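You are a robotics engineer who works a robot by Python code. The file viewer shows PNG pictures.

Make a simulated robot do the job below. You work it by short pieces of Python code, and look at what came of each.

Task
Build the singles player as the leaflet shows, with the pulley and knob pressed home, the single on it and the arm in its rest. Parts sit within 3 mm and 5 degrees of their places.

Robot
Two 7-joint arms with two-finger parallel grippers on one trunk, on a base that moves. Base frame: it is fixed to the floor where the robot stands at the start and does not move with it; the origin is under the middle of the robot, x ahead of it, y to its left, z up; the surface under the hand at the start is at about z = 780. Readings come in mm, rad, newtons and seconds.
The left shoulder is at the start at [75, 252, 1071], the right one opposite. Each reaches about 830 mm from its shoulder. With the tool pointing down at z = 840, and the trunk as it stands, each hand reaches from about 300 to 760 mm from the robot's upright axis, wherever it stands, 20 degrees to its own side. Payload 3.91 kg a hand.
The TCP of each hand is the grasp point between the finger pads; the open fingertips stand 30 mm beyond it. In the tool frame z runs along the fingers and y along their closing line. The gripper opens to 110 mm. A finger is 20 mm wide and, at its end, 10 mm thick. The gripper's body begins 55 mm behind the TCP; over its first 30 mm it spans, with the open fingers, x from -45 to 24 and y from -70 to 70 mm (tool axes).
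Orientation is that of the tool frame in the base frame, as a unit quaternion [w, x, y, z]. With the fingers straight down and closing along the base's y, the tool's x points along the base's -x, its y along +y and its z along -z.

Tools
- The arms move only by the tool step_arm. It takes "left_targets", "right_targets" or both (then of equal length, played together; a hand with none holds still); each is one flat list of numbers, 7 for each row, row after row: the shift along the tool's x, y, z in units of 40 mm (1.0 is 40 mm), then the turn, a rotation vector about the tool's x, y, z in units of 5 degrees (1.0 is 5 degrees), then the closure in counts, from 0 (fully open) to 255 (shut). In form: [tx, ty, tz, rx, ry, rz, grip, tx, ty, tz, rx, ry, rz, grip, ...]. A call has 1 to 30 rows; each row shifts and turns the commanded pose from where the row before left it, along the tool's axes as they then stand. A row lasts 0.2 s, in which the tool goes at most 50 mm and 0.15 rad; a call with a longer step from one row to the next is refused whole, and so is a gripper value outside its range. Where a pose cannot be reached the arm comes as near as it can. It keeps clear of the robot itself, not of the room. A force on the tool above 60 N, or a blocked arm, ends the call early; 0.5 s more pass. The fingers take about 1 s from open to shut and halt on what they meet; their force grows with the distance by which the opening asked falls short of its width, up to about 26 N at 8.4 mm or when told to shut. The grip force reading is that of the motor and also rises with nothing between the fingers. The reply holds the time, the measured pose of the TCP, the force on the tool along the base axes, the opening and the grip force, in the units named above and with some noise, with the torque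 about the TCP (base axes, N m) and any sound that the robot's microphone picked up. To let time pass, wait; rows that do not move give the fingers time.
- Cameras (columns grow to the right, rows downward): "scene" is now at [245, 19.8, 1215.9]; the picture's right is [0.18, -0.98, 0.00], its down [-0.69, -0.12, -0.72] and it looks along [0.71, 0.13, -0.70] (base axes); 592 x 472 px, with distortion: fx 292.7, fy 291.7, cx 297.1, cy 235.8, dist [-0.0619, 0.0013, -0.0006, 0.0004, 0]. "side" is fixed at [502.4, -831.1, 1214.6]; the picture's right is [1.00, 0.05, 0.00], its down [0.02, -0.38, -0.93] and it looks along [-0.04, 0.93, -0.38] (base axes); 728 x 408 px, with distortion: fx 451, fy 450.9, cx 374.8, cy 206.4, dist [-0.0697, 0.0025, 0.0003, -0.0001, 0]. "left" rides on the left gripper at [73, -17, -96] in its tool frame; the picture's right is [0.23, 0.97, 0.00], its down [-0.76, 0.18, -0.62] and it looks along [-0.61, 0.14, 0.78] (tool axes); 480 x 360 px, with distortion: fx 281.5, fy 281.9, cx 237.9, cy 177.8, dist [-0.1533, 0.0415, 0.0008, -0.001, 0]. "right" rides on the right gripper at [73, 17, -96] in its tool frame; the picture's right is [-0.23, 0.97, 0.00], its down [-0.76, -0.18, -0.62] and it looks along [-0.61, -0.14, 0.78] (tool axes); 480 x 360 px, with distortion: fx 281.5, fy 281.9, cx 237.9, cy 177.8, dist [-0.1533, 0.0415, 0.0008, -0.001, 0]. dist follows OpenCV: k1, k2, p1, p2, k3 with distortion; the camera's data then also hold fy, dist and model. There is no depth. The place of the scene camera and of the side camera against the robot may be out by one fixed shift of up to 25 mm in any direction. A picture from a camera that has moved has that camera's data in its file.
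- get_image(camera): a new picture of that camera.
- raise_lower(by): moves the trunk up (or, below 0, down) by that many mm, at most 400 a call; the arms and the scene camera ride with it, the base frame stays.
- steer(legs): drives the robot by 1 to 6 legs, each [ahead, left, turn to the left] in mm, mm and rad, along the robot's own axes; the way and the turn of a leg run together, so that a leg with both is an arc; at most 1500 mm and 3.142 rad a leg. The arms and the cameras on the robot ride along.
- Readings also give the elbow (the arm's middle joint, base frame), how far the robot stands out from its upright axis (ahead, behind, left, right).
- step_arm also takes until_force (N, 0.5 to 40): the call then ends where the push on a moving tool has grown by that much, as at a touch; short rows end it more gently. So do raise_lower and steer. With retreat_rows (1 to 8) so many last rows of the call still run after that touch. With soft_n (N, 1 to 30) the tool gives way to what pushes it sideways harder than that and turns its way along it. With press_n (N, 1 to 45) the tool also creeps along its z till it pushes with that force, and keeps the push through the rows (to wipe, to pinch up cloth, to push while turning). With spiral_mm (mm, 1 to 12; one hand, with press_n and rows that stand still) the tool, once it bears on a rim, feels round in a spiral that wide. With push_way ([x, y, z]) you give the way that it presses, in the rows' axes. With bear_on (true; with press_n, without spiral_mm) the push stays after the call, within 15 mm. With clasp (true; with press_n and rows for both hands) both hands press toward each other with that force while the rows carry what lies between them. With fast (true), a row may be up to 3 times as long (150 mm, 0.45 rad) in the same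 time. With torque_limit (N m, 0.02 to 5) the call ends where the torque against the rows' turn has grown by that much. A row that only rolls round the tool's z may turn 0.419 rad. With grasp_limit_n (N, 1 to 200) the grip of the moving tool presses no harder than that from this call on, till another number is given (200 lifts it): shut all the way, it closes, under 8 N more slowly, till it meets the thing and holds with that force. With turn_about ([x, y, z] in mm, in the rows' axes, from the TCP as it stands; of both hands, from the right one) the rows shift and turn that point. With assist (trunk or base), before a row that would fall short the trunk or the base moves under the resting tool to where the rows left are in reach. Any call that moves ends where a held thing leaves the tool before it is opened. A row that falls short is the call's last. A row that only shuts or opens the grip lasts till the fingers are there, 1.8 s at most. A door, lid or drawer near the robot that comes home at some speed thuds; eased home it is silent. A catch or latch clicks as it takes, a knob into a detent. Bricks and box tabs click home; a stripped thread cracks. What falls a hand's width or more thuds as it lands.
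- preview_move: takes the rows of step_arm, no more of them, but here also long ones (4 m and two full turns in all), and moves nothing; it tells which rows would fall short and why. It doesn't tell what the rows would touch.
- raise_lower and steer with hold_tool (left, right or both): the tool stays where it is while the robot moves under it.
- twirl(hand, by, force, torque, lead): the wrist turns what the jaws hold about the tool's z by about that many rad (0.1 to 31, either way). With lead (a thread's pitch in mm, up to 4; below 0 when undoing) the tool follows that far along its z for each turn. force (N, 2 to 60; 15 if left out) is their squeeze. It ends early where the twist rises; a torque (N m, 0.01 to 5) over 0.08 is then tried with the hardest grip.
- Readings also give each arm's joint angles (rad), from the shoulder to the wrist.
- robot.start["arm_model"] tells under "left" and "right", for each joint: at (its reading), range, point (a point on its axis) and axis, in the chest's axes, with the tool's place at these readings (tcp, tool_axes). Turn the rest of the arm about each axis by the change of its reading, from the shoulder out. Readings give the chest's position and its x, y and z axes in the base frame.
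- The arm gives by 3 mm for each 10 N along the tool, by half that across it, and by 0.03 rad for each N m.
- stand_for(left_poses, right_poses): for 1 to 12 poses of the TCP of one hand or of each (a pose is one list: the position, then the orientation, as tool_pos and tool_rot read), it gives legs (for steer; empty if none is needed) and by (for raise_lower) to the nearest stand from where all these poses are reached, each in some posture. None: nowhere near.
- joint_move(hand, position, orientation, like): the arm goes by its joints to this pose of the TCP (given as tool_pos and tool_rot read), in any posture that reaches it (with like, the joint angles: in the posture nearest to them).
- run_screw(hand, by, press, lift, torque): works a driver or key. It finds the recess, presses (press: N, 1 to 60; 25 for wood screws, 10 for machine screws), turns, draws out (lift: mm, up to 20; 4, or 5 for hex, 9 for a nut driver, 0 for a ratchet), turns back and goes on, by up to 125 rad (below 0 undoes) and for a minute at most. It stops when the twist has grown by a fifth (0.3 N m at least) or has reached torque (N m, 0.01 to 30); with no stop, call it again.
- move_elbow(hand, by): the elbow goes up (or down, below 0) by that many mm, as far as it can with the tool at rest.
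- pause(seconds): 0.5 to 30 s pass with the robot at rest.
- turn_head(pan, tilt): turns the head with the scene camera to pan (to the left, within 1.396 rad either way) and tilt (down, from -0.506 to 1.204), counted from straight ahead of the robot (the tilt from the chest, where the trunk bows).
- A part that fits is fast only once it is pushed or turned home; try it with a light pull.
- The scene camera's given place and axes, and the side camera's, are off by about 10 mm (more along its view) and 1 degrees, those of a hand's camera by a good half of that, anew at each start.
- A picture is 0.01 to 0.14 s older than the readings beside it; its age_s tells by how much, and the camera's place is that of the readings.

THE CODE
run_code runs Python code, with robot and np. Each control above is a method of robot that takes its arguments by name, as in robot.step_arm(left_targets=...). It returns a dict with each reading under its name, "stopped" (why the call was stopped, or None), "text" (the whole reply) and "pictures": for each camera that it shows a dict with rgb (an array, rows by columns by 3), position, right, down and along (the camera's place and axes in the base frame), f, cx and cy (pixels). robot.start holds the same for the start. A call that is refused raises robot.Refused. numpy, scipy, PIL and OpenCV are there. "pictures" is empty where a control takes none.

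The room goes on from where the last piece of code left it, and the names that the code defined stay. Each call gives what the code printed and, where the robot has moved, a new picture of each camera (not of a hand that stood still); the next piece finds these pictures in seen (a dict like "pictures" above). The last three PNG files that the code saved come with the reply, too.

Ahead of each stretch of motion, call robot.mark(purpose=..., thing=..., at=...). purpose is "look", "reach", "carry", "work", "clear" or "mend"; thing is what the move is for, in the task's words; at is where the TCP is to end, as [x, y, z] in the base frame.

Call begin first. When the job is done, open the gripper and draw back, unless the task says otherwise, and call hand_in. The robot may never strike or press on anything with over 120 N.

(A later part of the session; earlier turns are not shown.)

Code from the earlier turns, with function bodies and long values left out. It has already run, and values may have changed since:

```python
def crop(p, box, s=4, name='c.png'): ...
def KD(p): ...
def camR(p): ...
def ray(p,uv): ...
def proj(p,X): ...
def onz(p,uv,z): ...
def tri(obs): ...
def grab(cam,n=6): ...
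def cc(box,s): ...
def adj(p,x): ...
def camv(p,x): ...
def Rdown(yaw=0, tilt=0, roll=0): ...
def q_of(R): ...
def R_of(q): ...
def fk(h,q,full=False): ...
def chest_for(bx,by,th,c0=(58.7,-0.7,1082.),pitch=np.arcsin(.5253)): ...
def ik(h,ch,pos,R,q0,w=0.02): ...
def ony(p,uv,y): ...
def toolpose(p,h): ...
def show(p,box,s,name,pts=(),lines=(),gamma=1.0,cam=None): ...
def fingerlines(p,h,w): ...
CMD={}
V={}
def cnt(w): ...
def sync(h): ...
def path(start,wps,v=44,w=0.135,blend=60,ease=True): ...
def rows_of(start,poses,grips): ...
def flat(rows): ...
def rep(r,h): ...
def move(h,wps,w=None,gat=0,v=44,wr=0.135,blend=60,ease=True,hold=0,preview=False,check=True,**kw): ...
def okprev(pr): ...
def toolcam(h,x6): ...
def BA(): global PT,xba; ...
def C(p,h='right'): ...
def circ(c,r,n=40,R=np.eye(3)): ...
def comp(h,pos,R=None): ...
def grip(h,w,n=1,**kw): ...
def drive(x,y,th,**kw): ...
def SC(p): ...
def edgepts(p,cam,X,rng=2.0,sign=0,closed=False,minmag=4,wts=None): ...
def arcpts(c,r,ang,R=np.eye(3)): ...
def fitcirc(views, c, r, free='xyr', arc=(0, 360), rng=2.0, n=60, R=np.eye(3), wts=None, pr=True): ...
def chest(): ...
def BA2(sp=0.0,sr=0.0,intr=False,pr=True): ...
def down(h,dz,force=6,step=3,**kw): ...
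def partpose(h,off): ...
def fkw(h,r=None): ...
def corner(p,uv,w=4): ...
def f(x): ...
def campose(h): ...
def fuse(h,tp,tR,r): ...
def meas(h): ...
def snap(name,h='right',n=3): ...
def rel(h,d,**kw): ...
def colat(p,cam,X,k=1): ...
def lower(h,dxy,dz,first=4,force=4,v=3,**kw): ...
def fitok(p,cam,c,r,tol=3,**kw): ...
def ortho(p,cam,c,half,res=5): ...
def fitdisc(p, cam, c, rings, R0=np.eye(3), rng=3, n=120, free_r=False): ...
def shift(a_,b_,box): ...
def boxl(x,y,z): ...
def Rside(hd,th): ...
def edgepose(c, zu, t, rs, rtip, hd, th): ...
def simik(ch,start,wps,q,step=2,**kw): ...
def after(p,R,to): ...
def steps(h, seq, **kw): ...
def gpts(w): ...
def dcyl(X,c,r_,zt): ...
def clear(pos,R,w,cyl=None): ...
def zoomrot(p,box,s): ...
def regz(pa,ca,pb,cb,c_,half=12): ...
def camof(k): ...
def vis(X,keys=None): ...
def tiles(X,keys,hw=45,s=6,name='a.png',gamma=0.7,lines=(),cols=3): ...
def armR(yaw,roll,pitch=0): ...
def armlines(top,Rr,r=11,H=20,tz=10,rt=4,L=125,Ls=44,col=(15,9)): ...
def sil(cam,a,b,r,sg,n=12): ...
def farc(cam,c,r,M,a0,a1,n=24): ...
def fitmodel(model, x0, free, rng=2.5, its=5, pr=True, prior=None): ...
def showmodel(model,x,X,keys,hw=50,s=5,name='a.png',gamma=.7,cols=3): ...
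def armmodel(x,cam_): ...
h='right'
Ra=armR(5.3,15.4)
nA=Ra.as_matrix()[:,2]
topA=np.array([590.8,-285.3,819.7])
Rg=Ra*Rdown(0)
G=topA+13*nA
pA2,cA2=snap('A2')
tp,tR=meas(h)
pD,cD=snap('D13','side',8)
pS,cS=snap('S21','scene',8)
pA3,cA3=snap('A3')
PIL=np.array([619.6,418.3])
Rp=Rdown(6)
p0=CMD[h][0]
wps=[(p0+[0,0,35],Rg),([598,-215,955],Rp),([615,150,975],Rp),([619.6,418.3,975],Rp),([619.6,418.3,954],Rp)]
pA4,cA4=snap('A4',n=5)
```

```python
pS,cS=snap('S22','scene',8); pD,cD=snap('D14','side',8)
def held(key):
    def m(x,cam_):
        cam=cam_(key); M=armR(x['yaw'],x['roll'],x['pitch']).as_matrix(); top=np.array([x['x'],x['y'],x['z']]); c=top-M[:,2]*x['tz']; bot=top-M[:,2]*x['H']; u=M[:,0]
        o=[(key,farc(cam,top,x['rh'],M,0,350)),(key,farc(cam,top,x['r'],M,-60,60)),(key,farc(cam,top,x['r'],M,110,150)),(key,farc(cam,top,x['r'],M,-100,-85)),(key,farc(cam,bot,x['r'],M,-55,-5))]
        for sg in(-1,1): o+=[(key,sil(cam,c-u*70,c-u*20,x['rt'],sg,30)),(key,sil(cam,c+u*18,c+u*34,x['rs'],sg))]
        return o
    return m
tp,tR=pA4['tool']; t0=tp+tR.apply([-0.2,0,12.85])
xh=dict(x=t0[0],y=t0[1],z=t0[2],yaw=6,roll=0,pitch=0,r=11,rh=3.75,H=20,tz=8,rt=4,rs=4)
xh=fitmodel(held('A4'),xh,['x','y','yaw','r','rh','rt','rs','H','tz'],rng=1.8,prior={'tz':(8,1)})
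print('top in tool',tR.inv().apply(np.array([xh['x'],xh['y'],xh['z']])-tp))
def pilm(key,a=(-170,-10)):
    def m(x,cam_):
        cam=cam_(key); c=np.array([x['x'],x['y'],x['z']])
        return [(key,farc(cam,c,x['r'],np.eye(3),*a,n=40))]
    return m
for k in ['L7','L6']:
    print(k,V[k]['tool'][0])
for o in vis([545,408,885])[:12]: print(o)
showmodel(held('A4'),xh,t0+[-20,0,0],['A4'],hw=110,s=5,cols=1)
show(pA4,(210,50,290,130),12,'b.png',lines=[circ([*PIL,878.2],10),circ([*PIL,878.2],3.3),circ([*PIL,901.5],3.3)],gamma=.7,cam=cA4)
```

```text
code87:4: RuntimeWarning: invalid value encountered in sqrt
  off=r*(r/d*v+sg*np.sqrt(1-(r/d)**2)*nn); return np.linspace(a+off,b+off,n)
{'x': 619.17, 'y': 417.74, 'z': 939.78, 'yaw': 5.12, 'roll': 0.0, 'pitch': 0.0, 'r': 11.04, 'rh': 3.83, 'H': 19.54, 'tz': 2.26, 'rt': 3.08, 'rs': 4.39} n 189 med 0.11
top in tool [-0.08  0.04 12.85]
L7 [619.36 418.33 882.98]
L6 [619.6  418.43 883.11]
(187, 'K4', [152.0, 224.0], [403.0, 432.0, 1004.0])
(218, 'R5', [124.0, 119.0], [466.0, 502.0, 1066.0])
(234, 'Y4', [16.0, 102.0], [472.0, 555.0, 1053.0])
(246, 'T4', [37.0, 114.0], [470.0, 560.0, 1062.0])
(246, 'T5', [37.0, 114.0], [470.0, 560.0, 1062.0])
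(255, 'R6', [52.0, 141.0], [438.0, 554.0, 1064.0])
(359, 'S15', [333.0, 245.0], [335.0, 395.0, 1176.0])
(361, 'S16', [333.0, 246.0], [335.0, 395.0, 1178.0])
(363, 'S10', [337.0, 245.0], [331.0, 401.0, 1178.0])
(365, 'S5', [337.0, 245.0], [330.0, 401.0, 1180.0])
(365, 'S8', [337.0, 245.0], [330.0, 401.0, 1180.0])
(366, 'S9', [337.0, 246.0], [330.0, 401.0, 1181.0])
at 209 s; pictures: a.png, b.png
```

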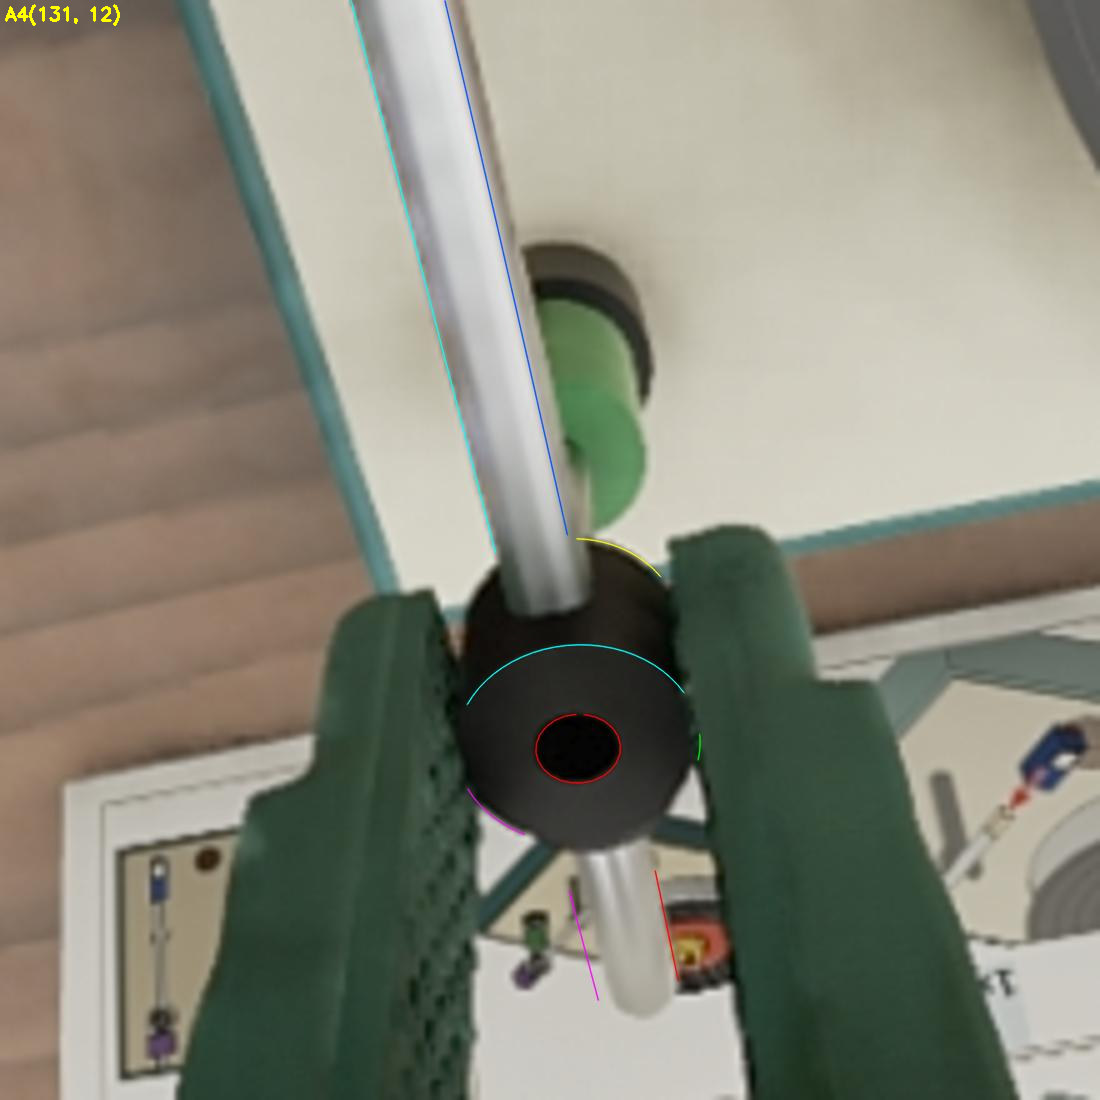

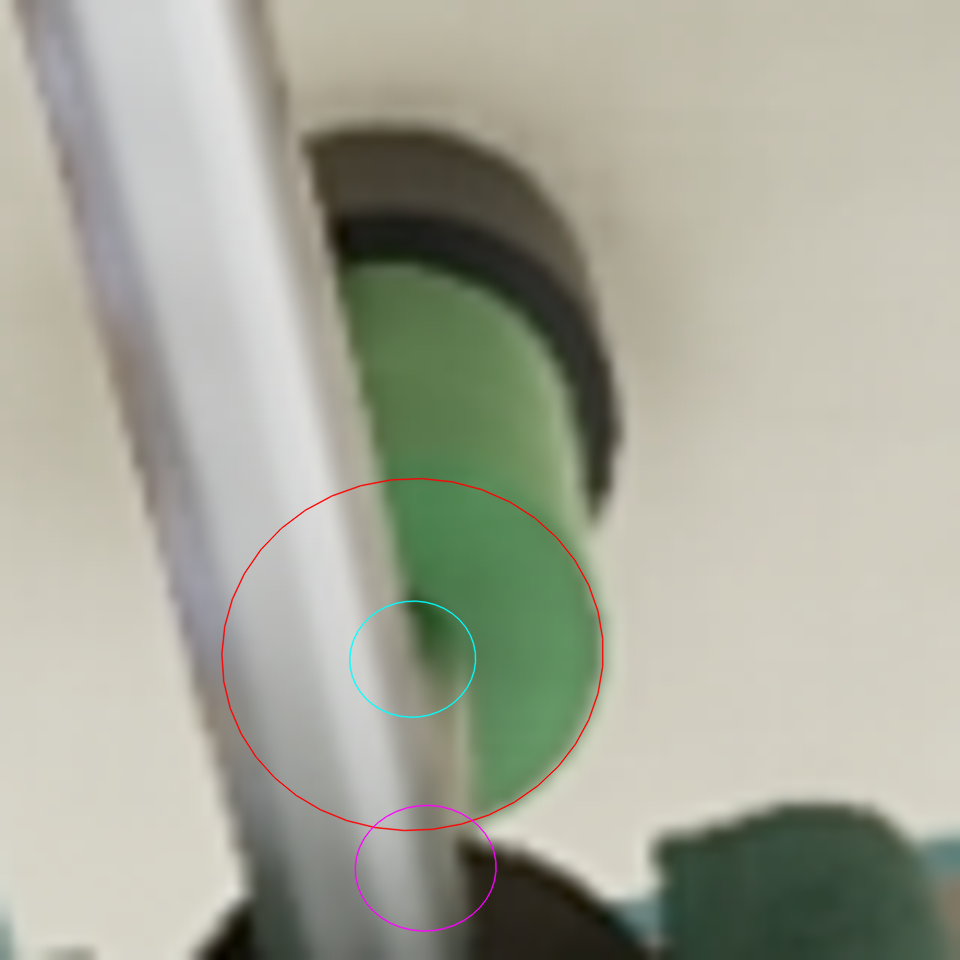

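```python
FL=[[(545.4,400.1,885.5),(544.5,416.8,884.8)]]
tiles([545,408,875],['K4','R5','Y4','T4','R6','S21'],hw=36,s=7,lines=FL,name='a.png')
xh.update(tz=8,rt=4,rs=3.9,yaw=6,H=20)
showmodel(held('A4'),xh,t0+[-20,0,0],['A4'],hw=120,s=5,cols=1,name='b.png')
```

```text
at 209 s; pictures: a.png, b.png
```

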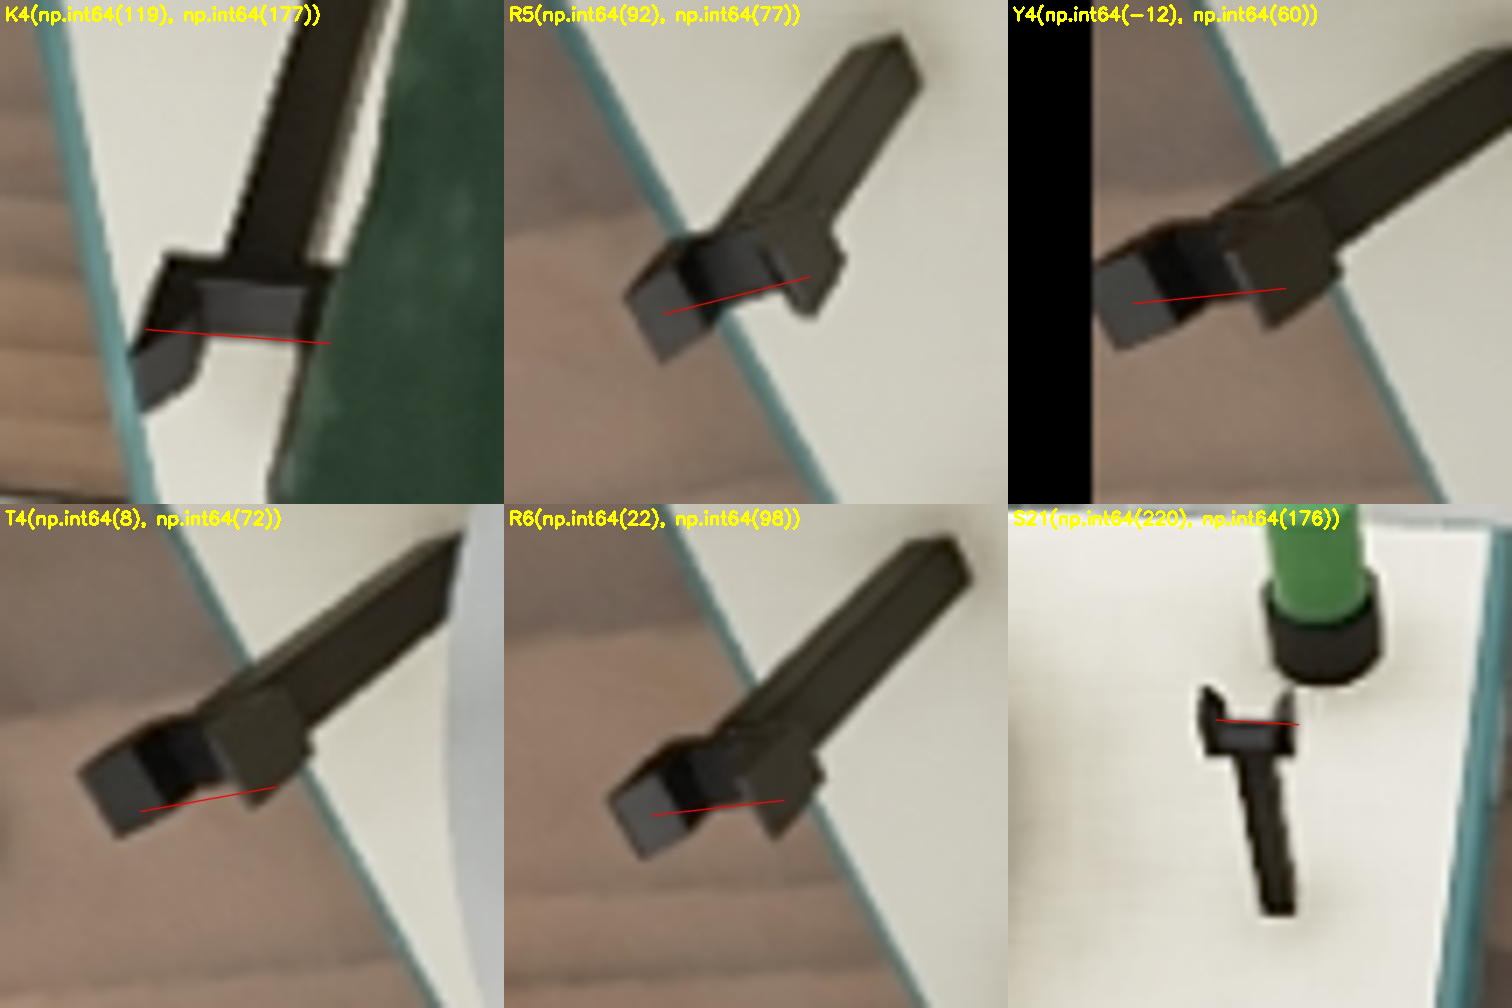

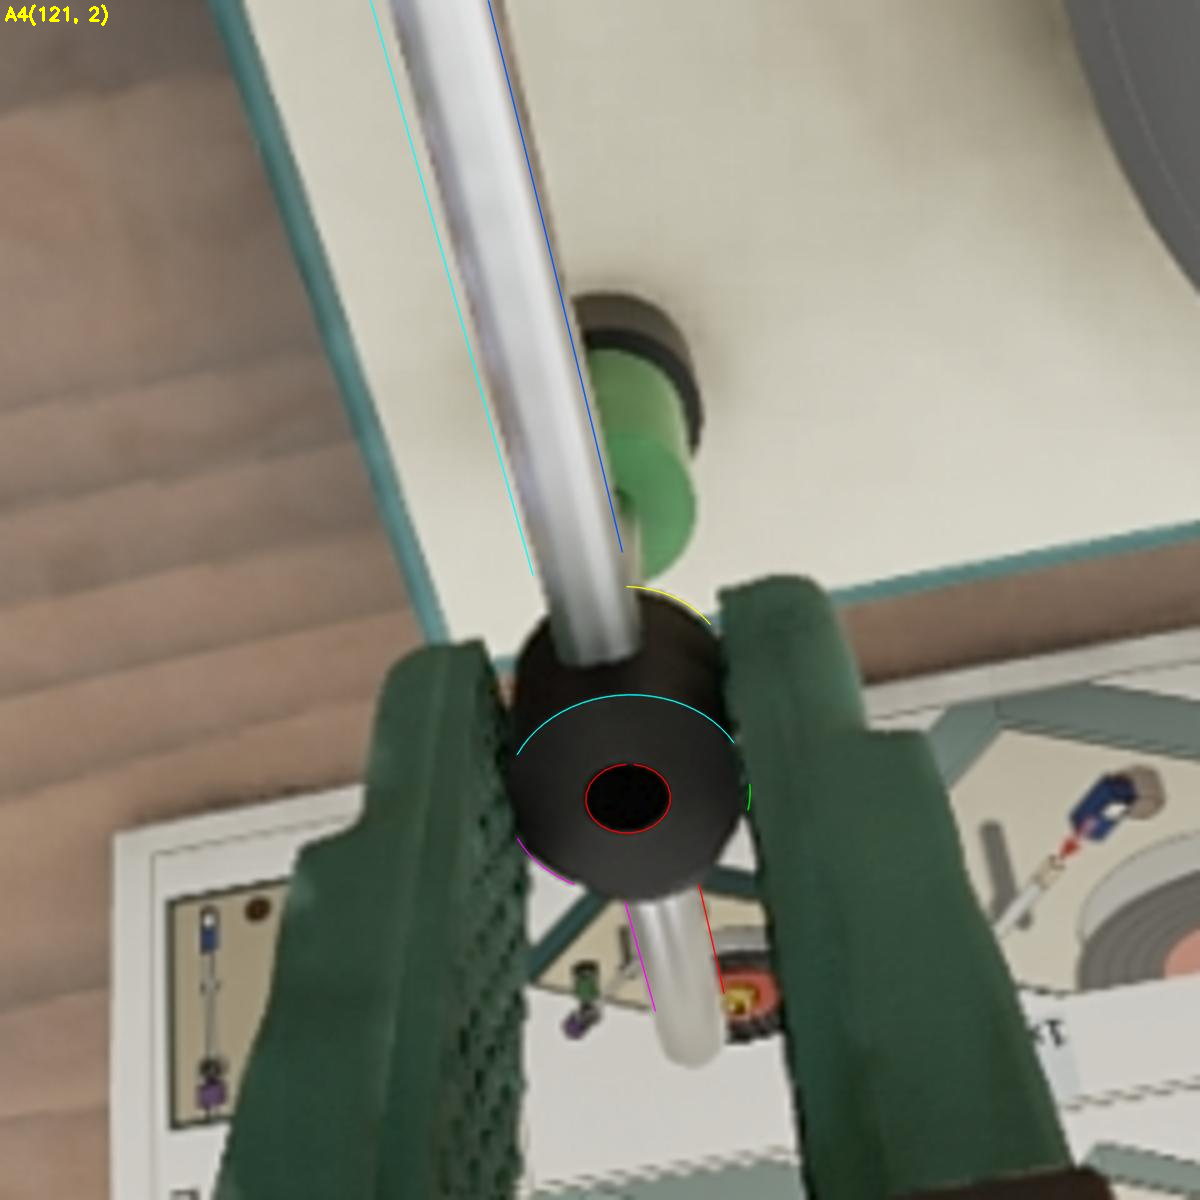

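```python
f=cc((119,177),7); g_=cc((92,77),7); t_=cc((22,98),7); y_=cc((-12,60),7)
print('floor front -y corner',tri([(camof('K4'),f(205,278)),(camof('R5'),g_(706-504,243))]))
print('outer top rear -y',tri([(camof('K4'),f(140,416)),(camof('R5'),g_(661-504,364)),(camof('R6'),t_(643-504,860-504)),(camof('Y4'),y_(1121-1008,351))]))
print('outer top rear +y',tri([(camof('R5'),g_(815-504,321)),(camof('R6'),t_(778-504,840-504)),(camof('Y4'),y_(1270-1008,330))]))
for z in (882,884,886): print(z,[onz(camof('K4'),f(*uv),z).round(1) for uv in [(205,278),(305,287),(200,333),(299,343)]])
print('post base',[onz(camof('R5'),g_(u-504,v),829.5).round(1) for u,v in [(855,52),(900,34),(924,82)]],[onz(camof('R6'),t_(u-504,v-504),829.5).round(1) for u,v in [(913,543),(950,534),(972,579)]])
```

```text
floor front -y corner (array([540.24, 405.49, 882.36]), [array([ 1. , -0.6]), array([-0.8,  0.6])])
outer top rear -y (array([547.64, 401.83, 892.37]), [array([ 0.9, -1.4]), array([ 0.4, -0.2]), array([-0.2,  0.7]), array([-1.1,  0.6])])
outer top rear +y (array([546.3 , 418.45, 890.77]), [array([-0.2, -0.6]), array([-0.1,  0.3]), array([0.3, 0.2])])
882 [array([541.3, 404.8, 882. ]), array([540.6, 413.8, 882. ]), array([549. , 404.3, 882. ]), array([548.4, 413.5, 882. ])]
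884 [array([539. , 405.2, 884. ]), array([538.3, 414.1, 884. ]), array([546.6, 404.7, 884. ]), array([546. , 413.8, 884. ])]
886 [array([536.8, 405.7, 886. ]), array([536. , 414.4, 886. ]), array([544.2, 405.2, 886. ]), array([543.6, 414.2, 886. ])]
post base [array([539.7, 407.7, 829.5]), array([538.5, 414.1, 829.5]), array([545.1, 415.1, 829.5])] [array([538.7, 408.7, 829.5]), array([537.7, 414.4, 829.5]), array([544.3, 415.4, 829.5])]
at 209 s; pictures: none, as the robot has not moved
```

```python
Rp=Rdown(7.0)
r=move(h,[comp(h,[619.5,418.2,938],Rp)],v=8,until_force=6)
pA5,cA5=snap('A5',n=4); pS,cS=snap('S23','scene',6)
show(pA5,(200,50,300,190),8,'a.png',lines=[circ([*PIL,878.2],10),circ([*PIL,878.2],3.3)],gamma=.7,cam=cA5)
crop(pS,(220,130,300,240),9,'b.png')
```

```text
t=209.7 pos [619.01 418.9  937.99] rd [ 0.99  0.3  -0.29] cmd-err [-1.01  0.11 -1.38] rot-err [-0.22 -0.08 -0.15] F [0.4, -0.9, 0.1] T [0.04, 0.0, -0.02] w 21.1 gf 19.9 
   q [2.145, 0.106, -1.414, 1.148, 1.524, -1.726, 1.216] elbow [518.3, 133.6, 1083.4] stopped: None ["right joints allow a turn about the tool's z of: [1.745, -4.189]"]
at 210 s; pictures: scene, right, side, a.png, b.png
```

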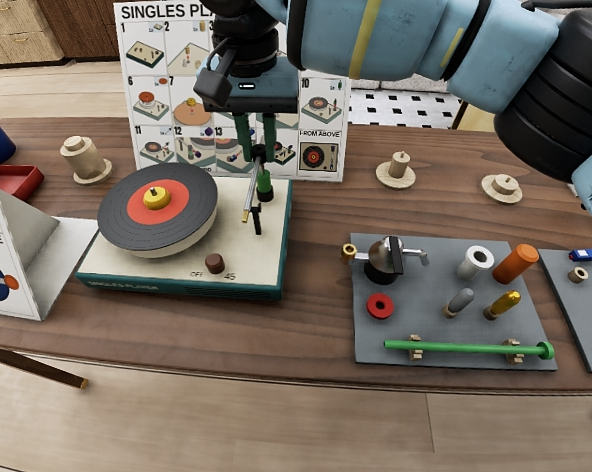

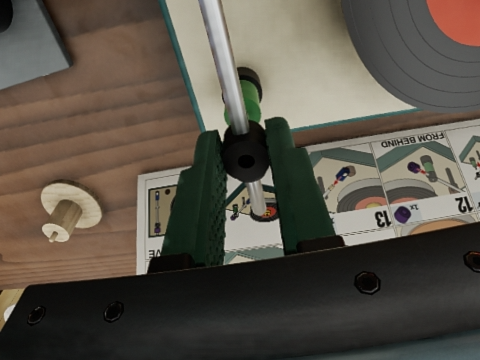

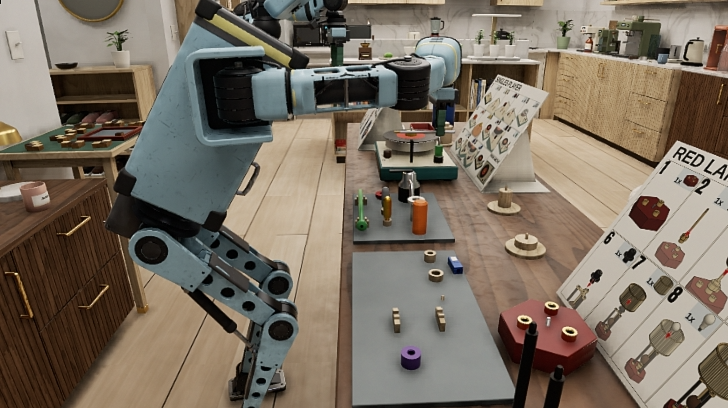

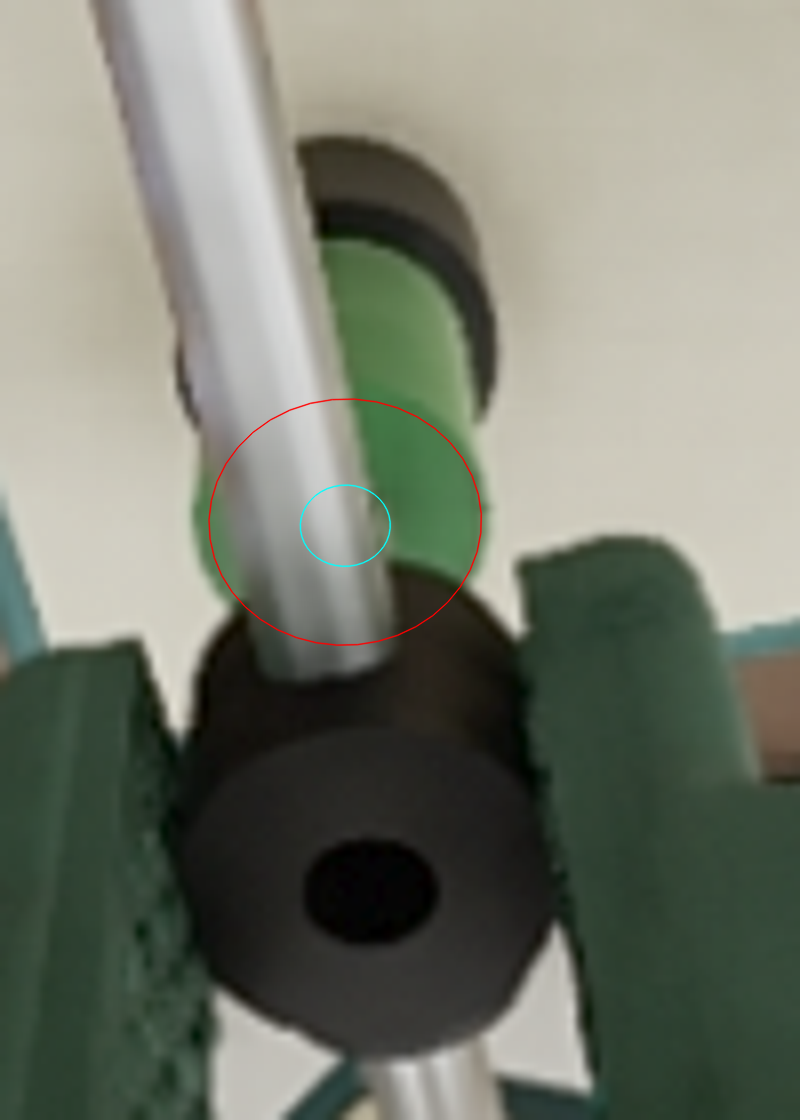

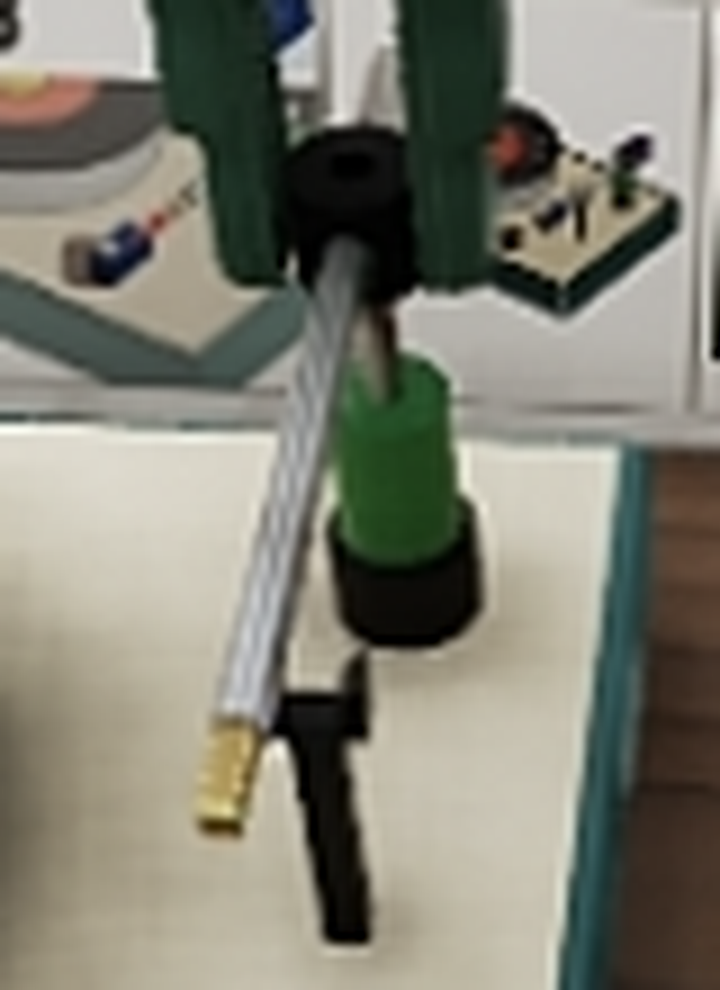

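```python
r=lower(h,[0.4,-0.9],17,first=3,force=5,v=3)
pA6,cA6=snap('A6',n=4); pS,cS=snap('S24','scene',6)
crop(pA6,(130,0,370,240),4,'a.png')
crop(pS,(220,140,300,250),9,'b.png')
```

```text
t=211.3 pos [620.95 416.65 920.94] rd [ 0.55 -0.35  0.16] cmd-err [ 0.53 -1.23 -1.43] rot-err [-0.16 -0.02 -0.2 ] F [-0.2, 0.3, -0.1] T [0.01, 0.02, 0.03] w 21.1 gf 20.5 
   q [2.124, 0.117, -1.445, 1.157, 1.522, -1.689, 1.215] elbow [520.0, 126.8, 1077.5] stopped: None ["right joints allow a turn about the tool's z of: [1.745, -4.189]"]
at 211 s; pictures: scene, right, side, a.png, b.png
```

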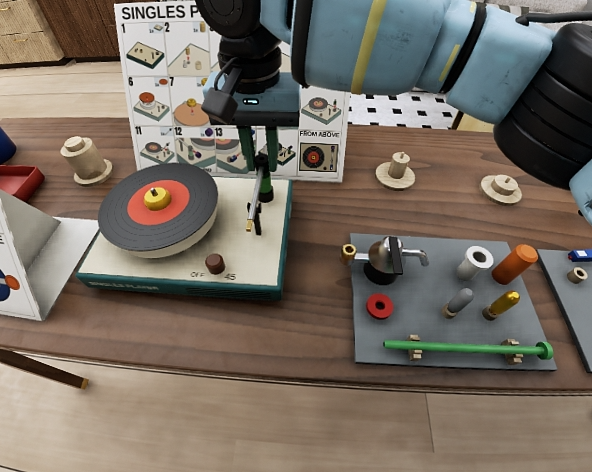

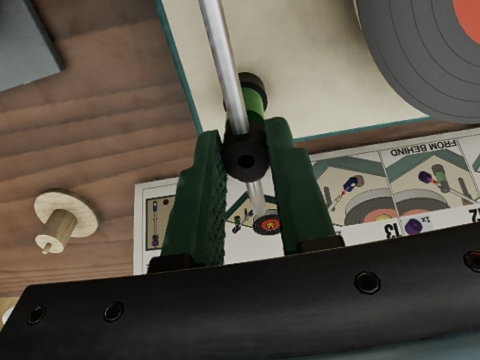

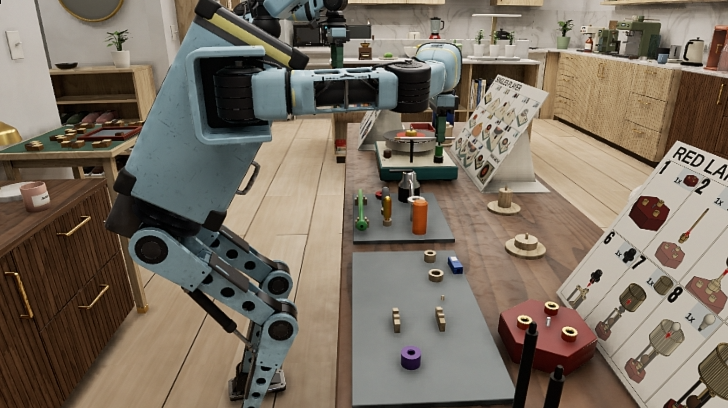

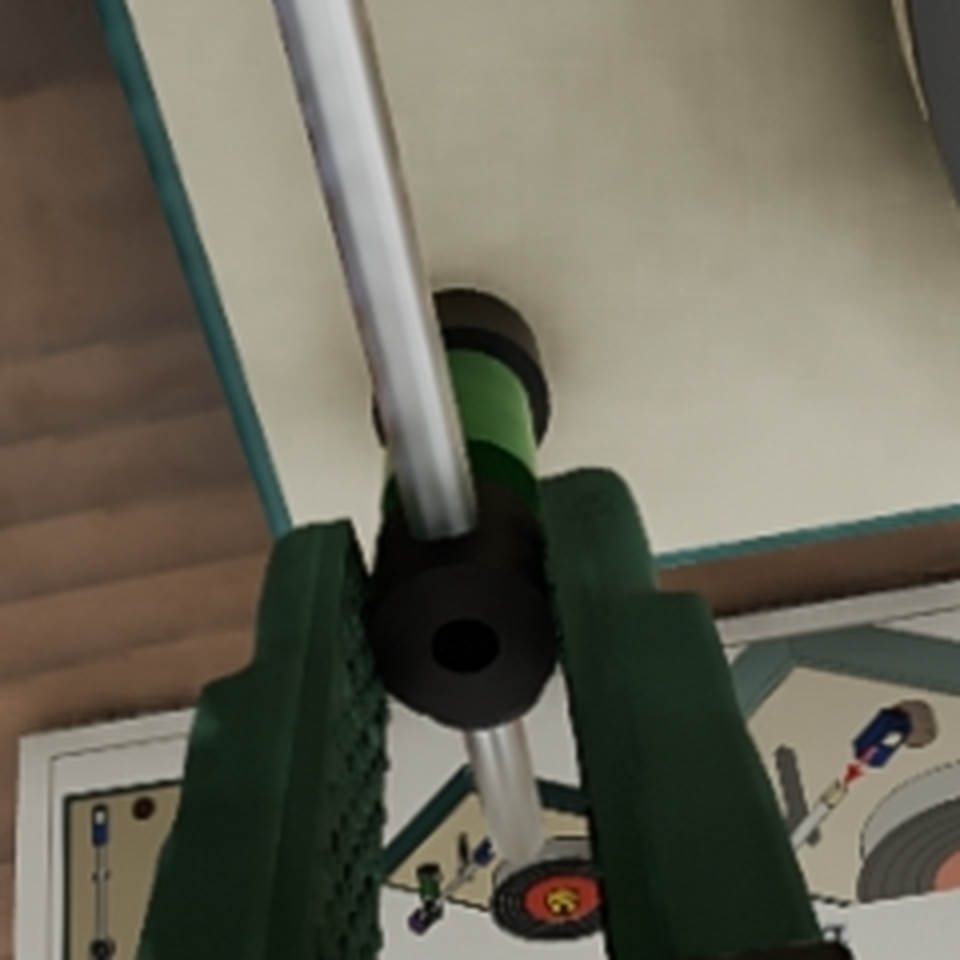

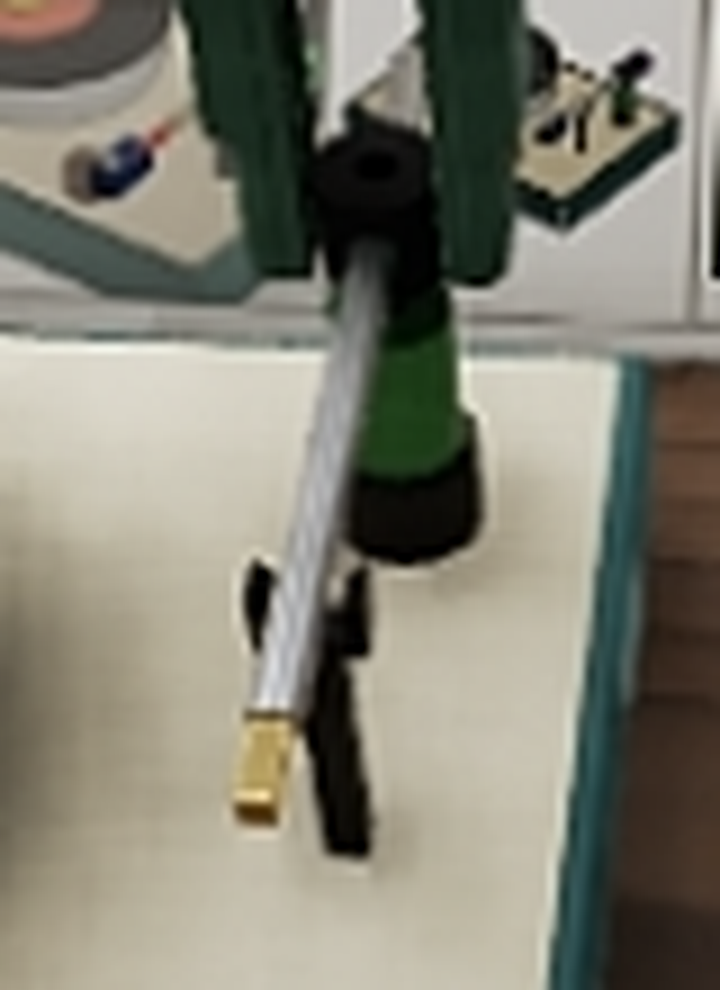

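```python
r=lower(h,[-0.6,0.6],13,first=3,force=4,v=2)
pA7,cA7=snap('A7',n=4); pS,cS=snap('S25','scene',6)
crop(pA7,(130,0,370,240),4,'a.png')
crop(pS,(220,140,300,250),9,'b.png')
```

```text
t=212.9 pos [620.19 416.88 911.05] rd [-1.09  0.92  0.35] cmd-err [ 0.37 -1.61  1.68] rot-err [-0.17 -0.12 -0.23] F [0.0, 0.7, 2.8] T [0.05, -0.07, -0.01] w 21.1 gf 20.4 
   q [2.107, 0.119, -1.45, 1.164, 1.508, -1.676, 1.22] elbow [520.2, 129.2, 1069.4] stopped: None ["right joints allow a turn about the tool's z of: [1.745, -4.189]"]
at 213 s; pictures: scene, right, side, a.png, b.png
```

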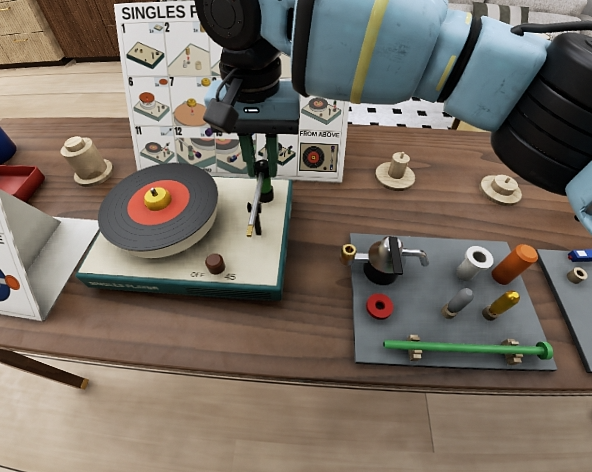

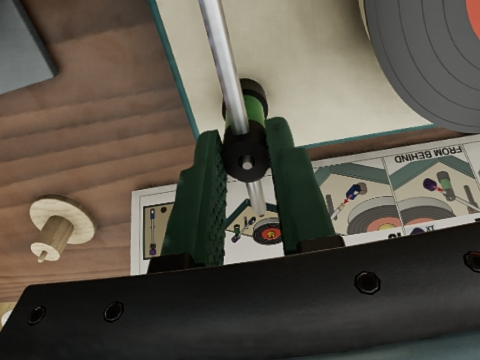

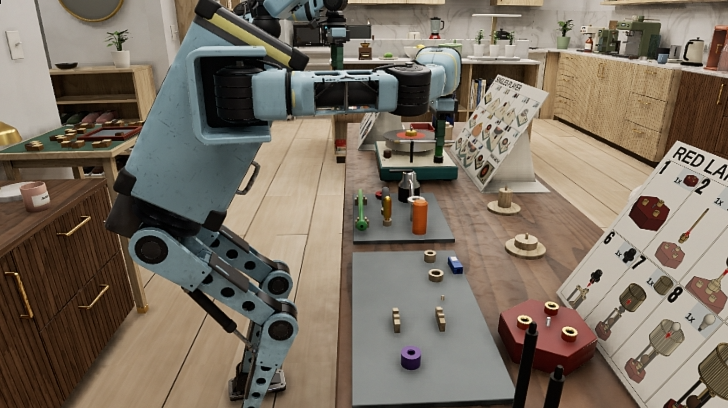

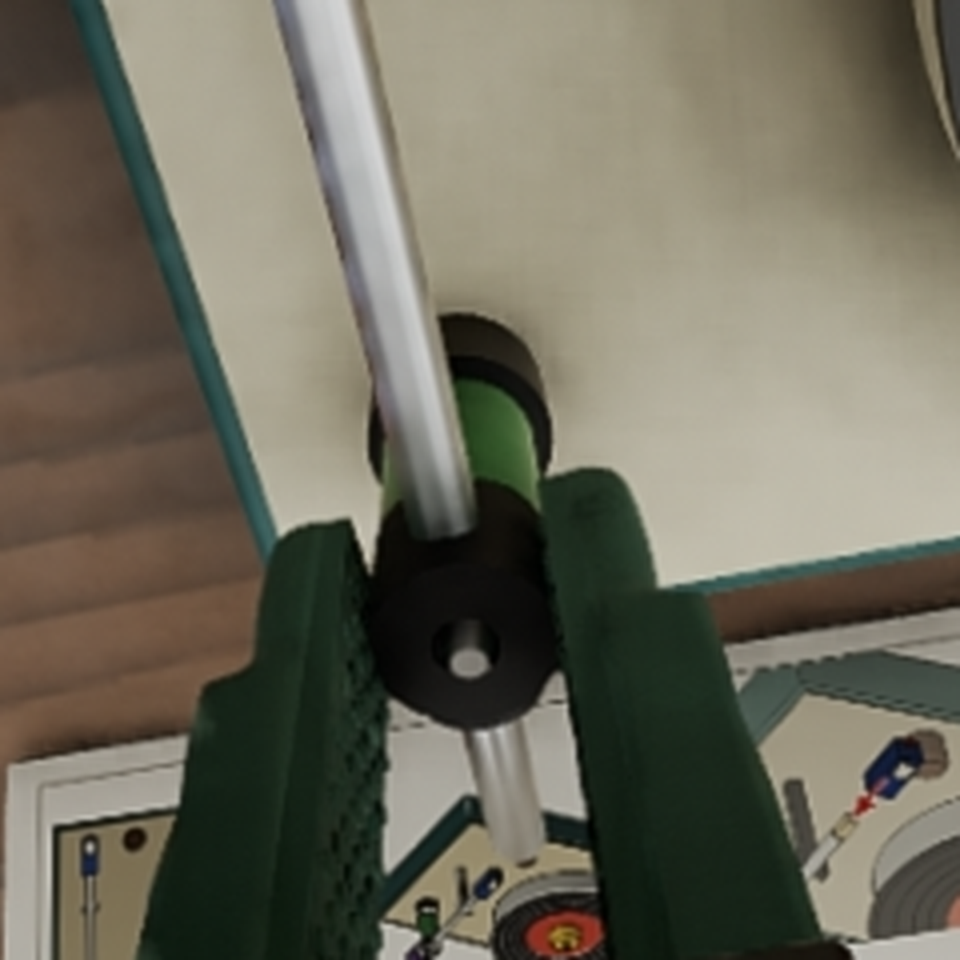

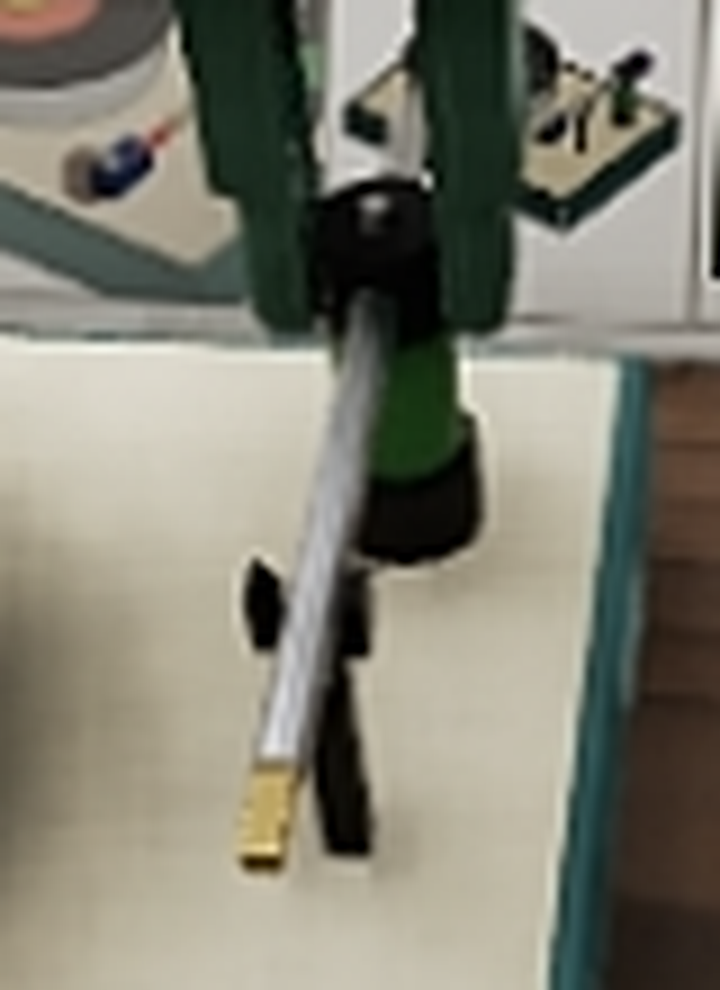

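```python
for o in vis([505,-290,810])[:8]: print(o)
for o in vis([526,-369,805])[:8]: print(o)
tiles([536,-320,800],['R1','R2','I1','L1','P1','D14'],hw=85,s=3,name='a.png')
```

```text
(180, 'I2', [103.0, 232.0], [461.0, -150.0, 914.0])
(180, 'I3', [103.0, 232.0], [461.0, -150.0, 914.0])
(199, 'R2', [30.0, 90.0], [557.0, -169.0, 959.0])
(215, 'I1', [155.0, 206.0], [478.0, -135.0, 957.0])
(227, 'L2', [50.0, 220.0], [525.0, -102.0, 935.0])
(227, 'L3', [50.0, 220.0], [525.0, -102.0, 935.0])
(228, 'I4', [181.0, 253.0], [582.0, -120.0, 941.0])
(265, 'L1', [83.0, 162.0], [526.0, -105.0, 998.0])
(141, 'Y2', [48.0, 102.0], [577.0, -293.0, 913.0])
(141, 'Y3', [48.0, 102.0], [577.0, -293.0, 913.0])
(173, 'Y1', [84.0, 71.0], [578.0, -293.0, 951.0])
(185, 'A1', [78.0, 26.0], [513.0, -281.0, 967.0])
(185, 'A1b', [78.0, 26.0], [513.0, -281.0, 967.0])
(254, 'R2', [30.0, 180.0], [557.0, -169.0, 959.0])
(326, 'R1', [58.0, 156.0], [486.0, -136.0, 1029.0])
(327, 'L1', [82.0, 218.0], [526.0, -105.0, 998.0])
at 213 s; pictures: a.png
```

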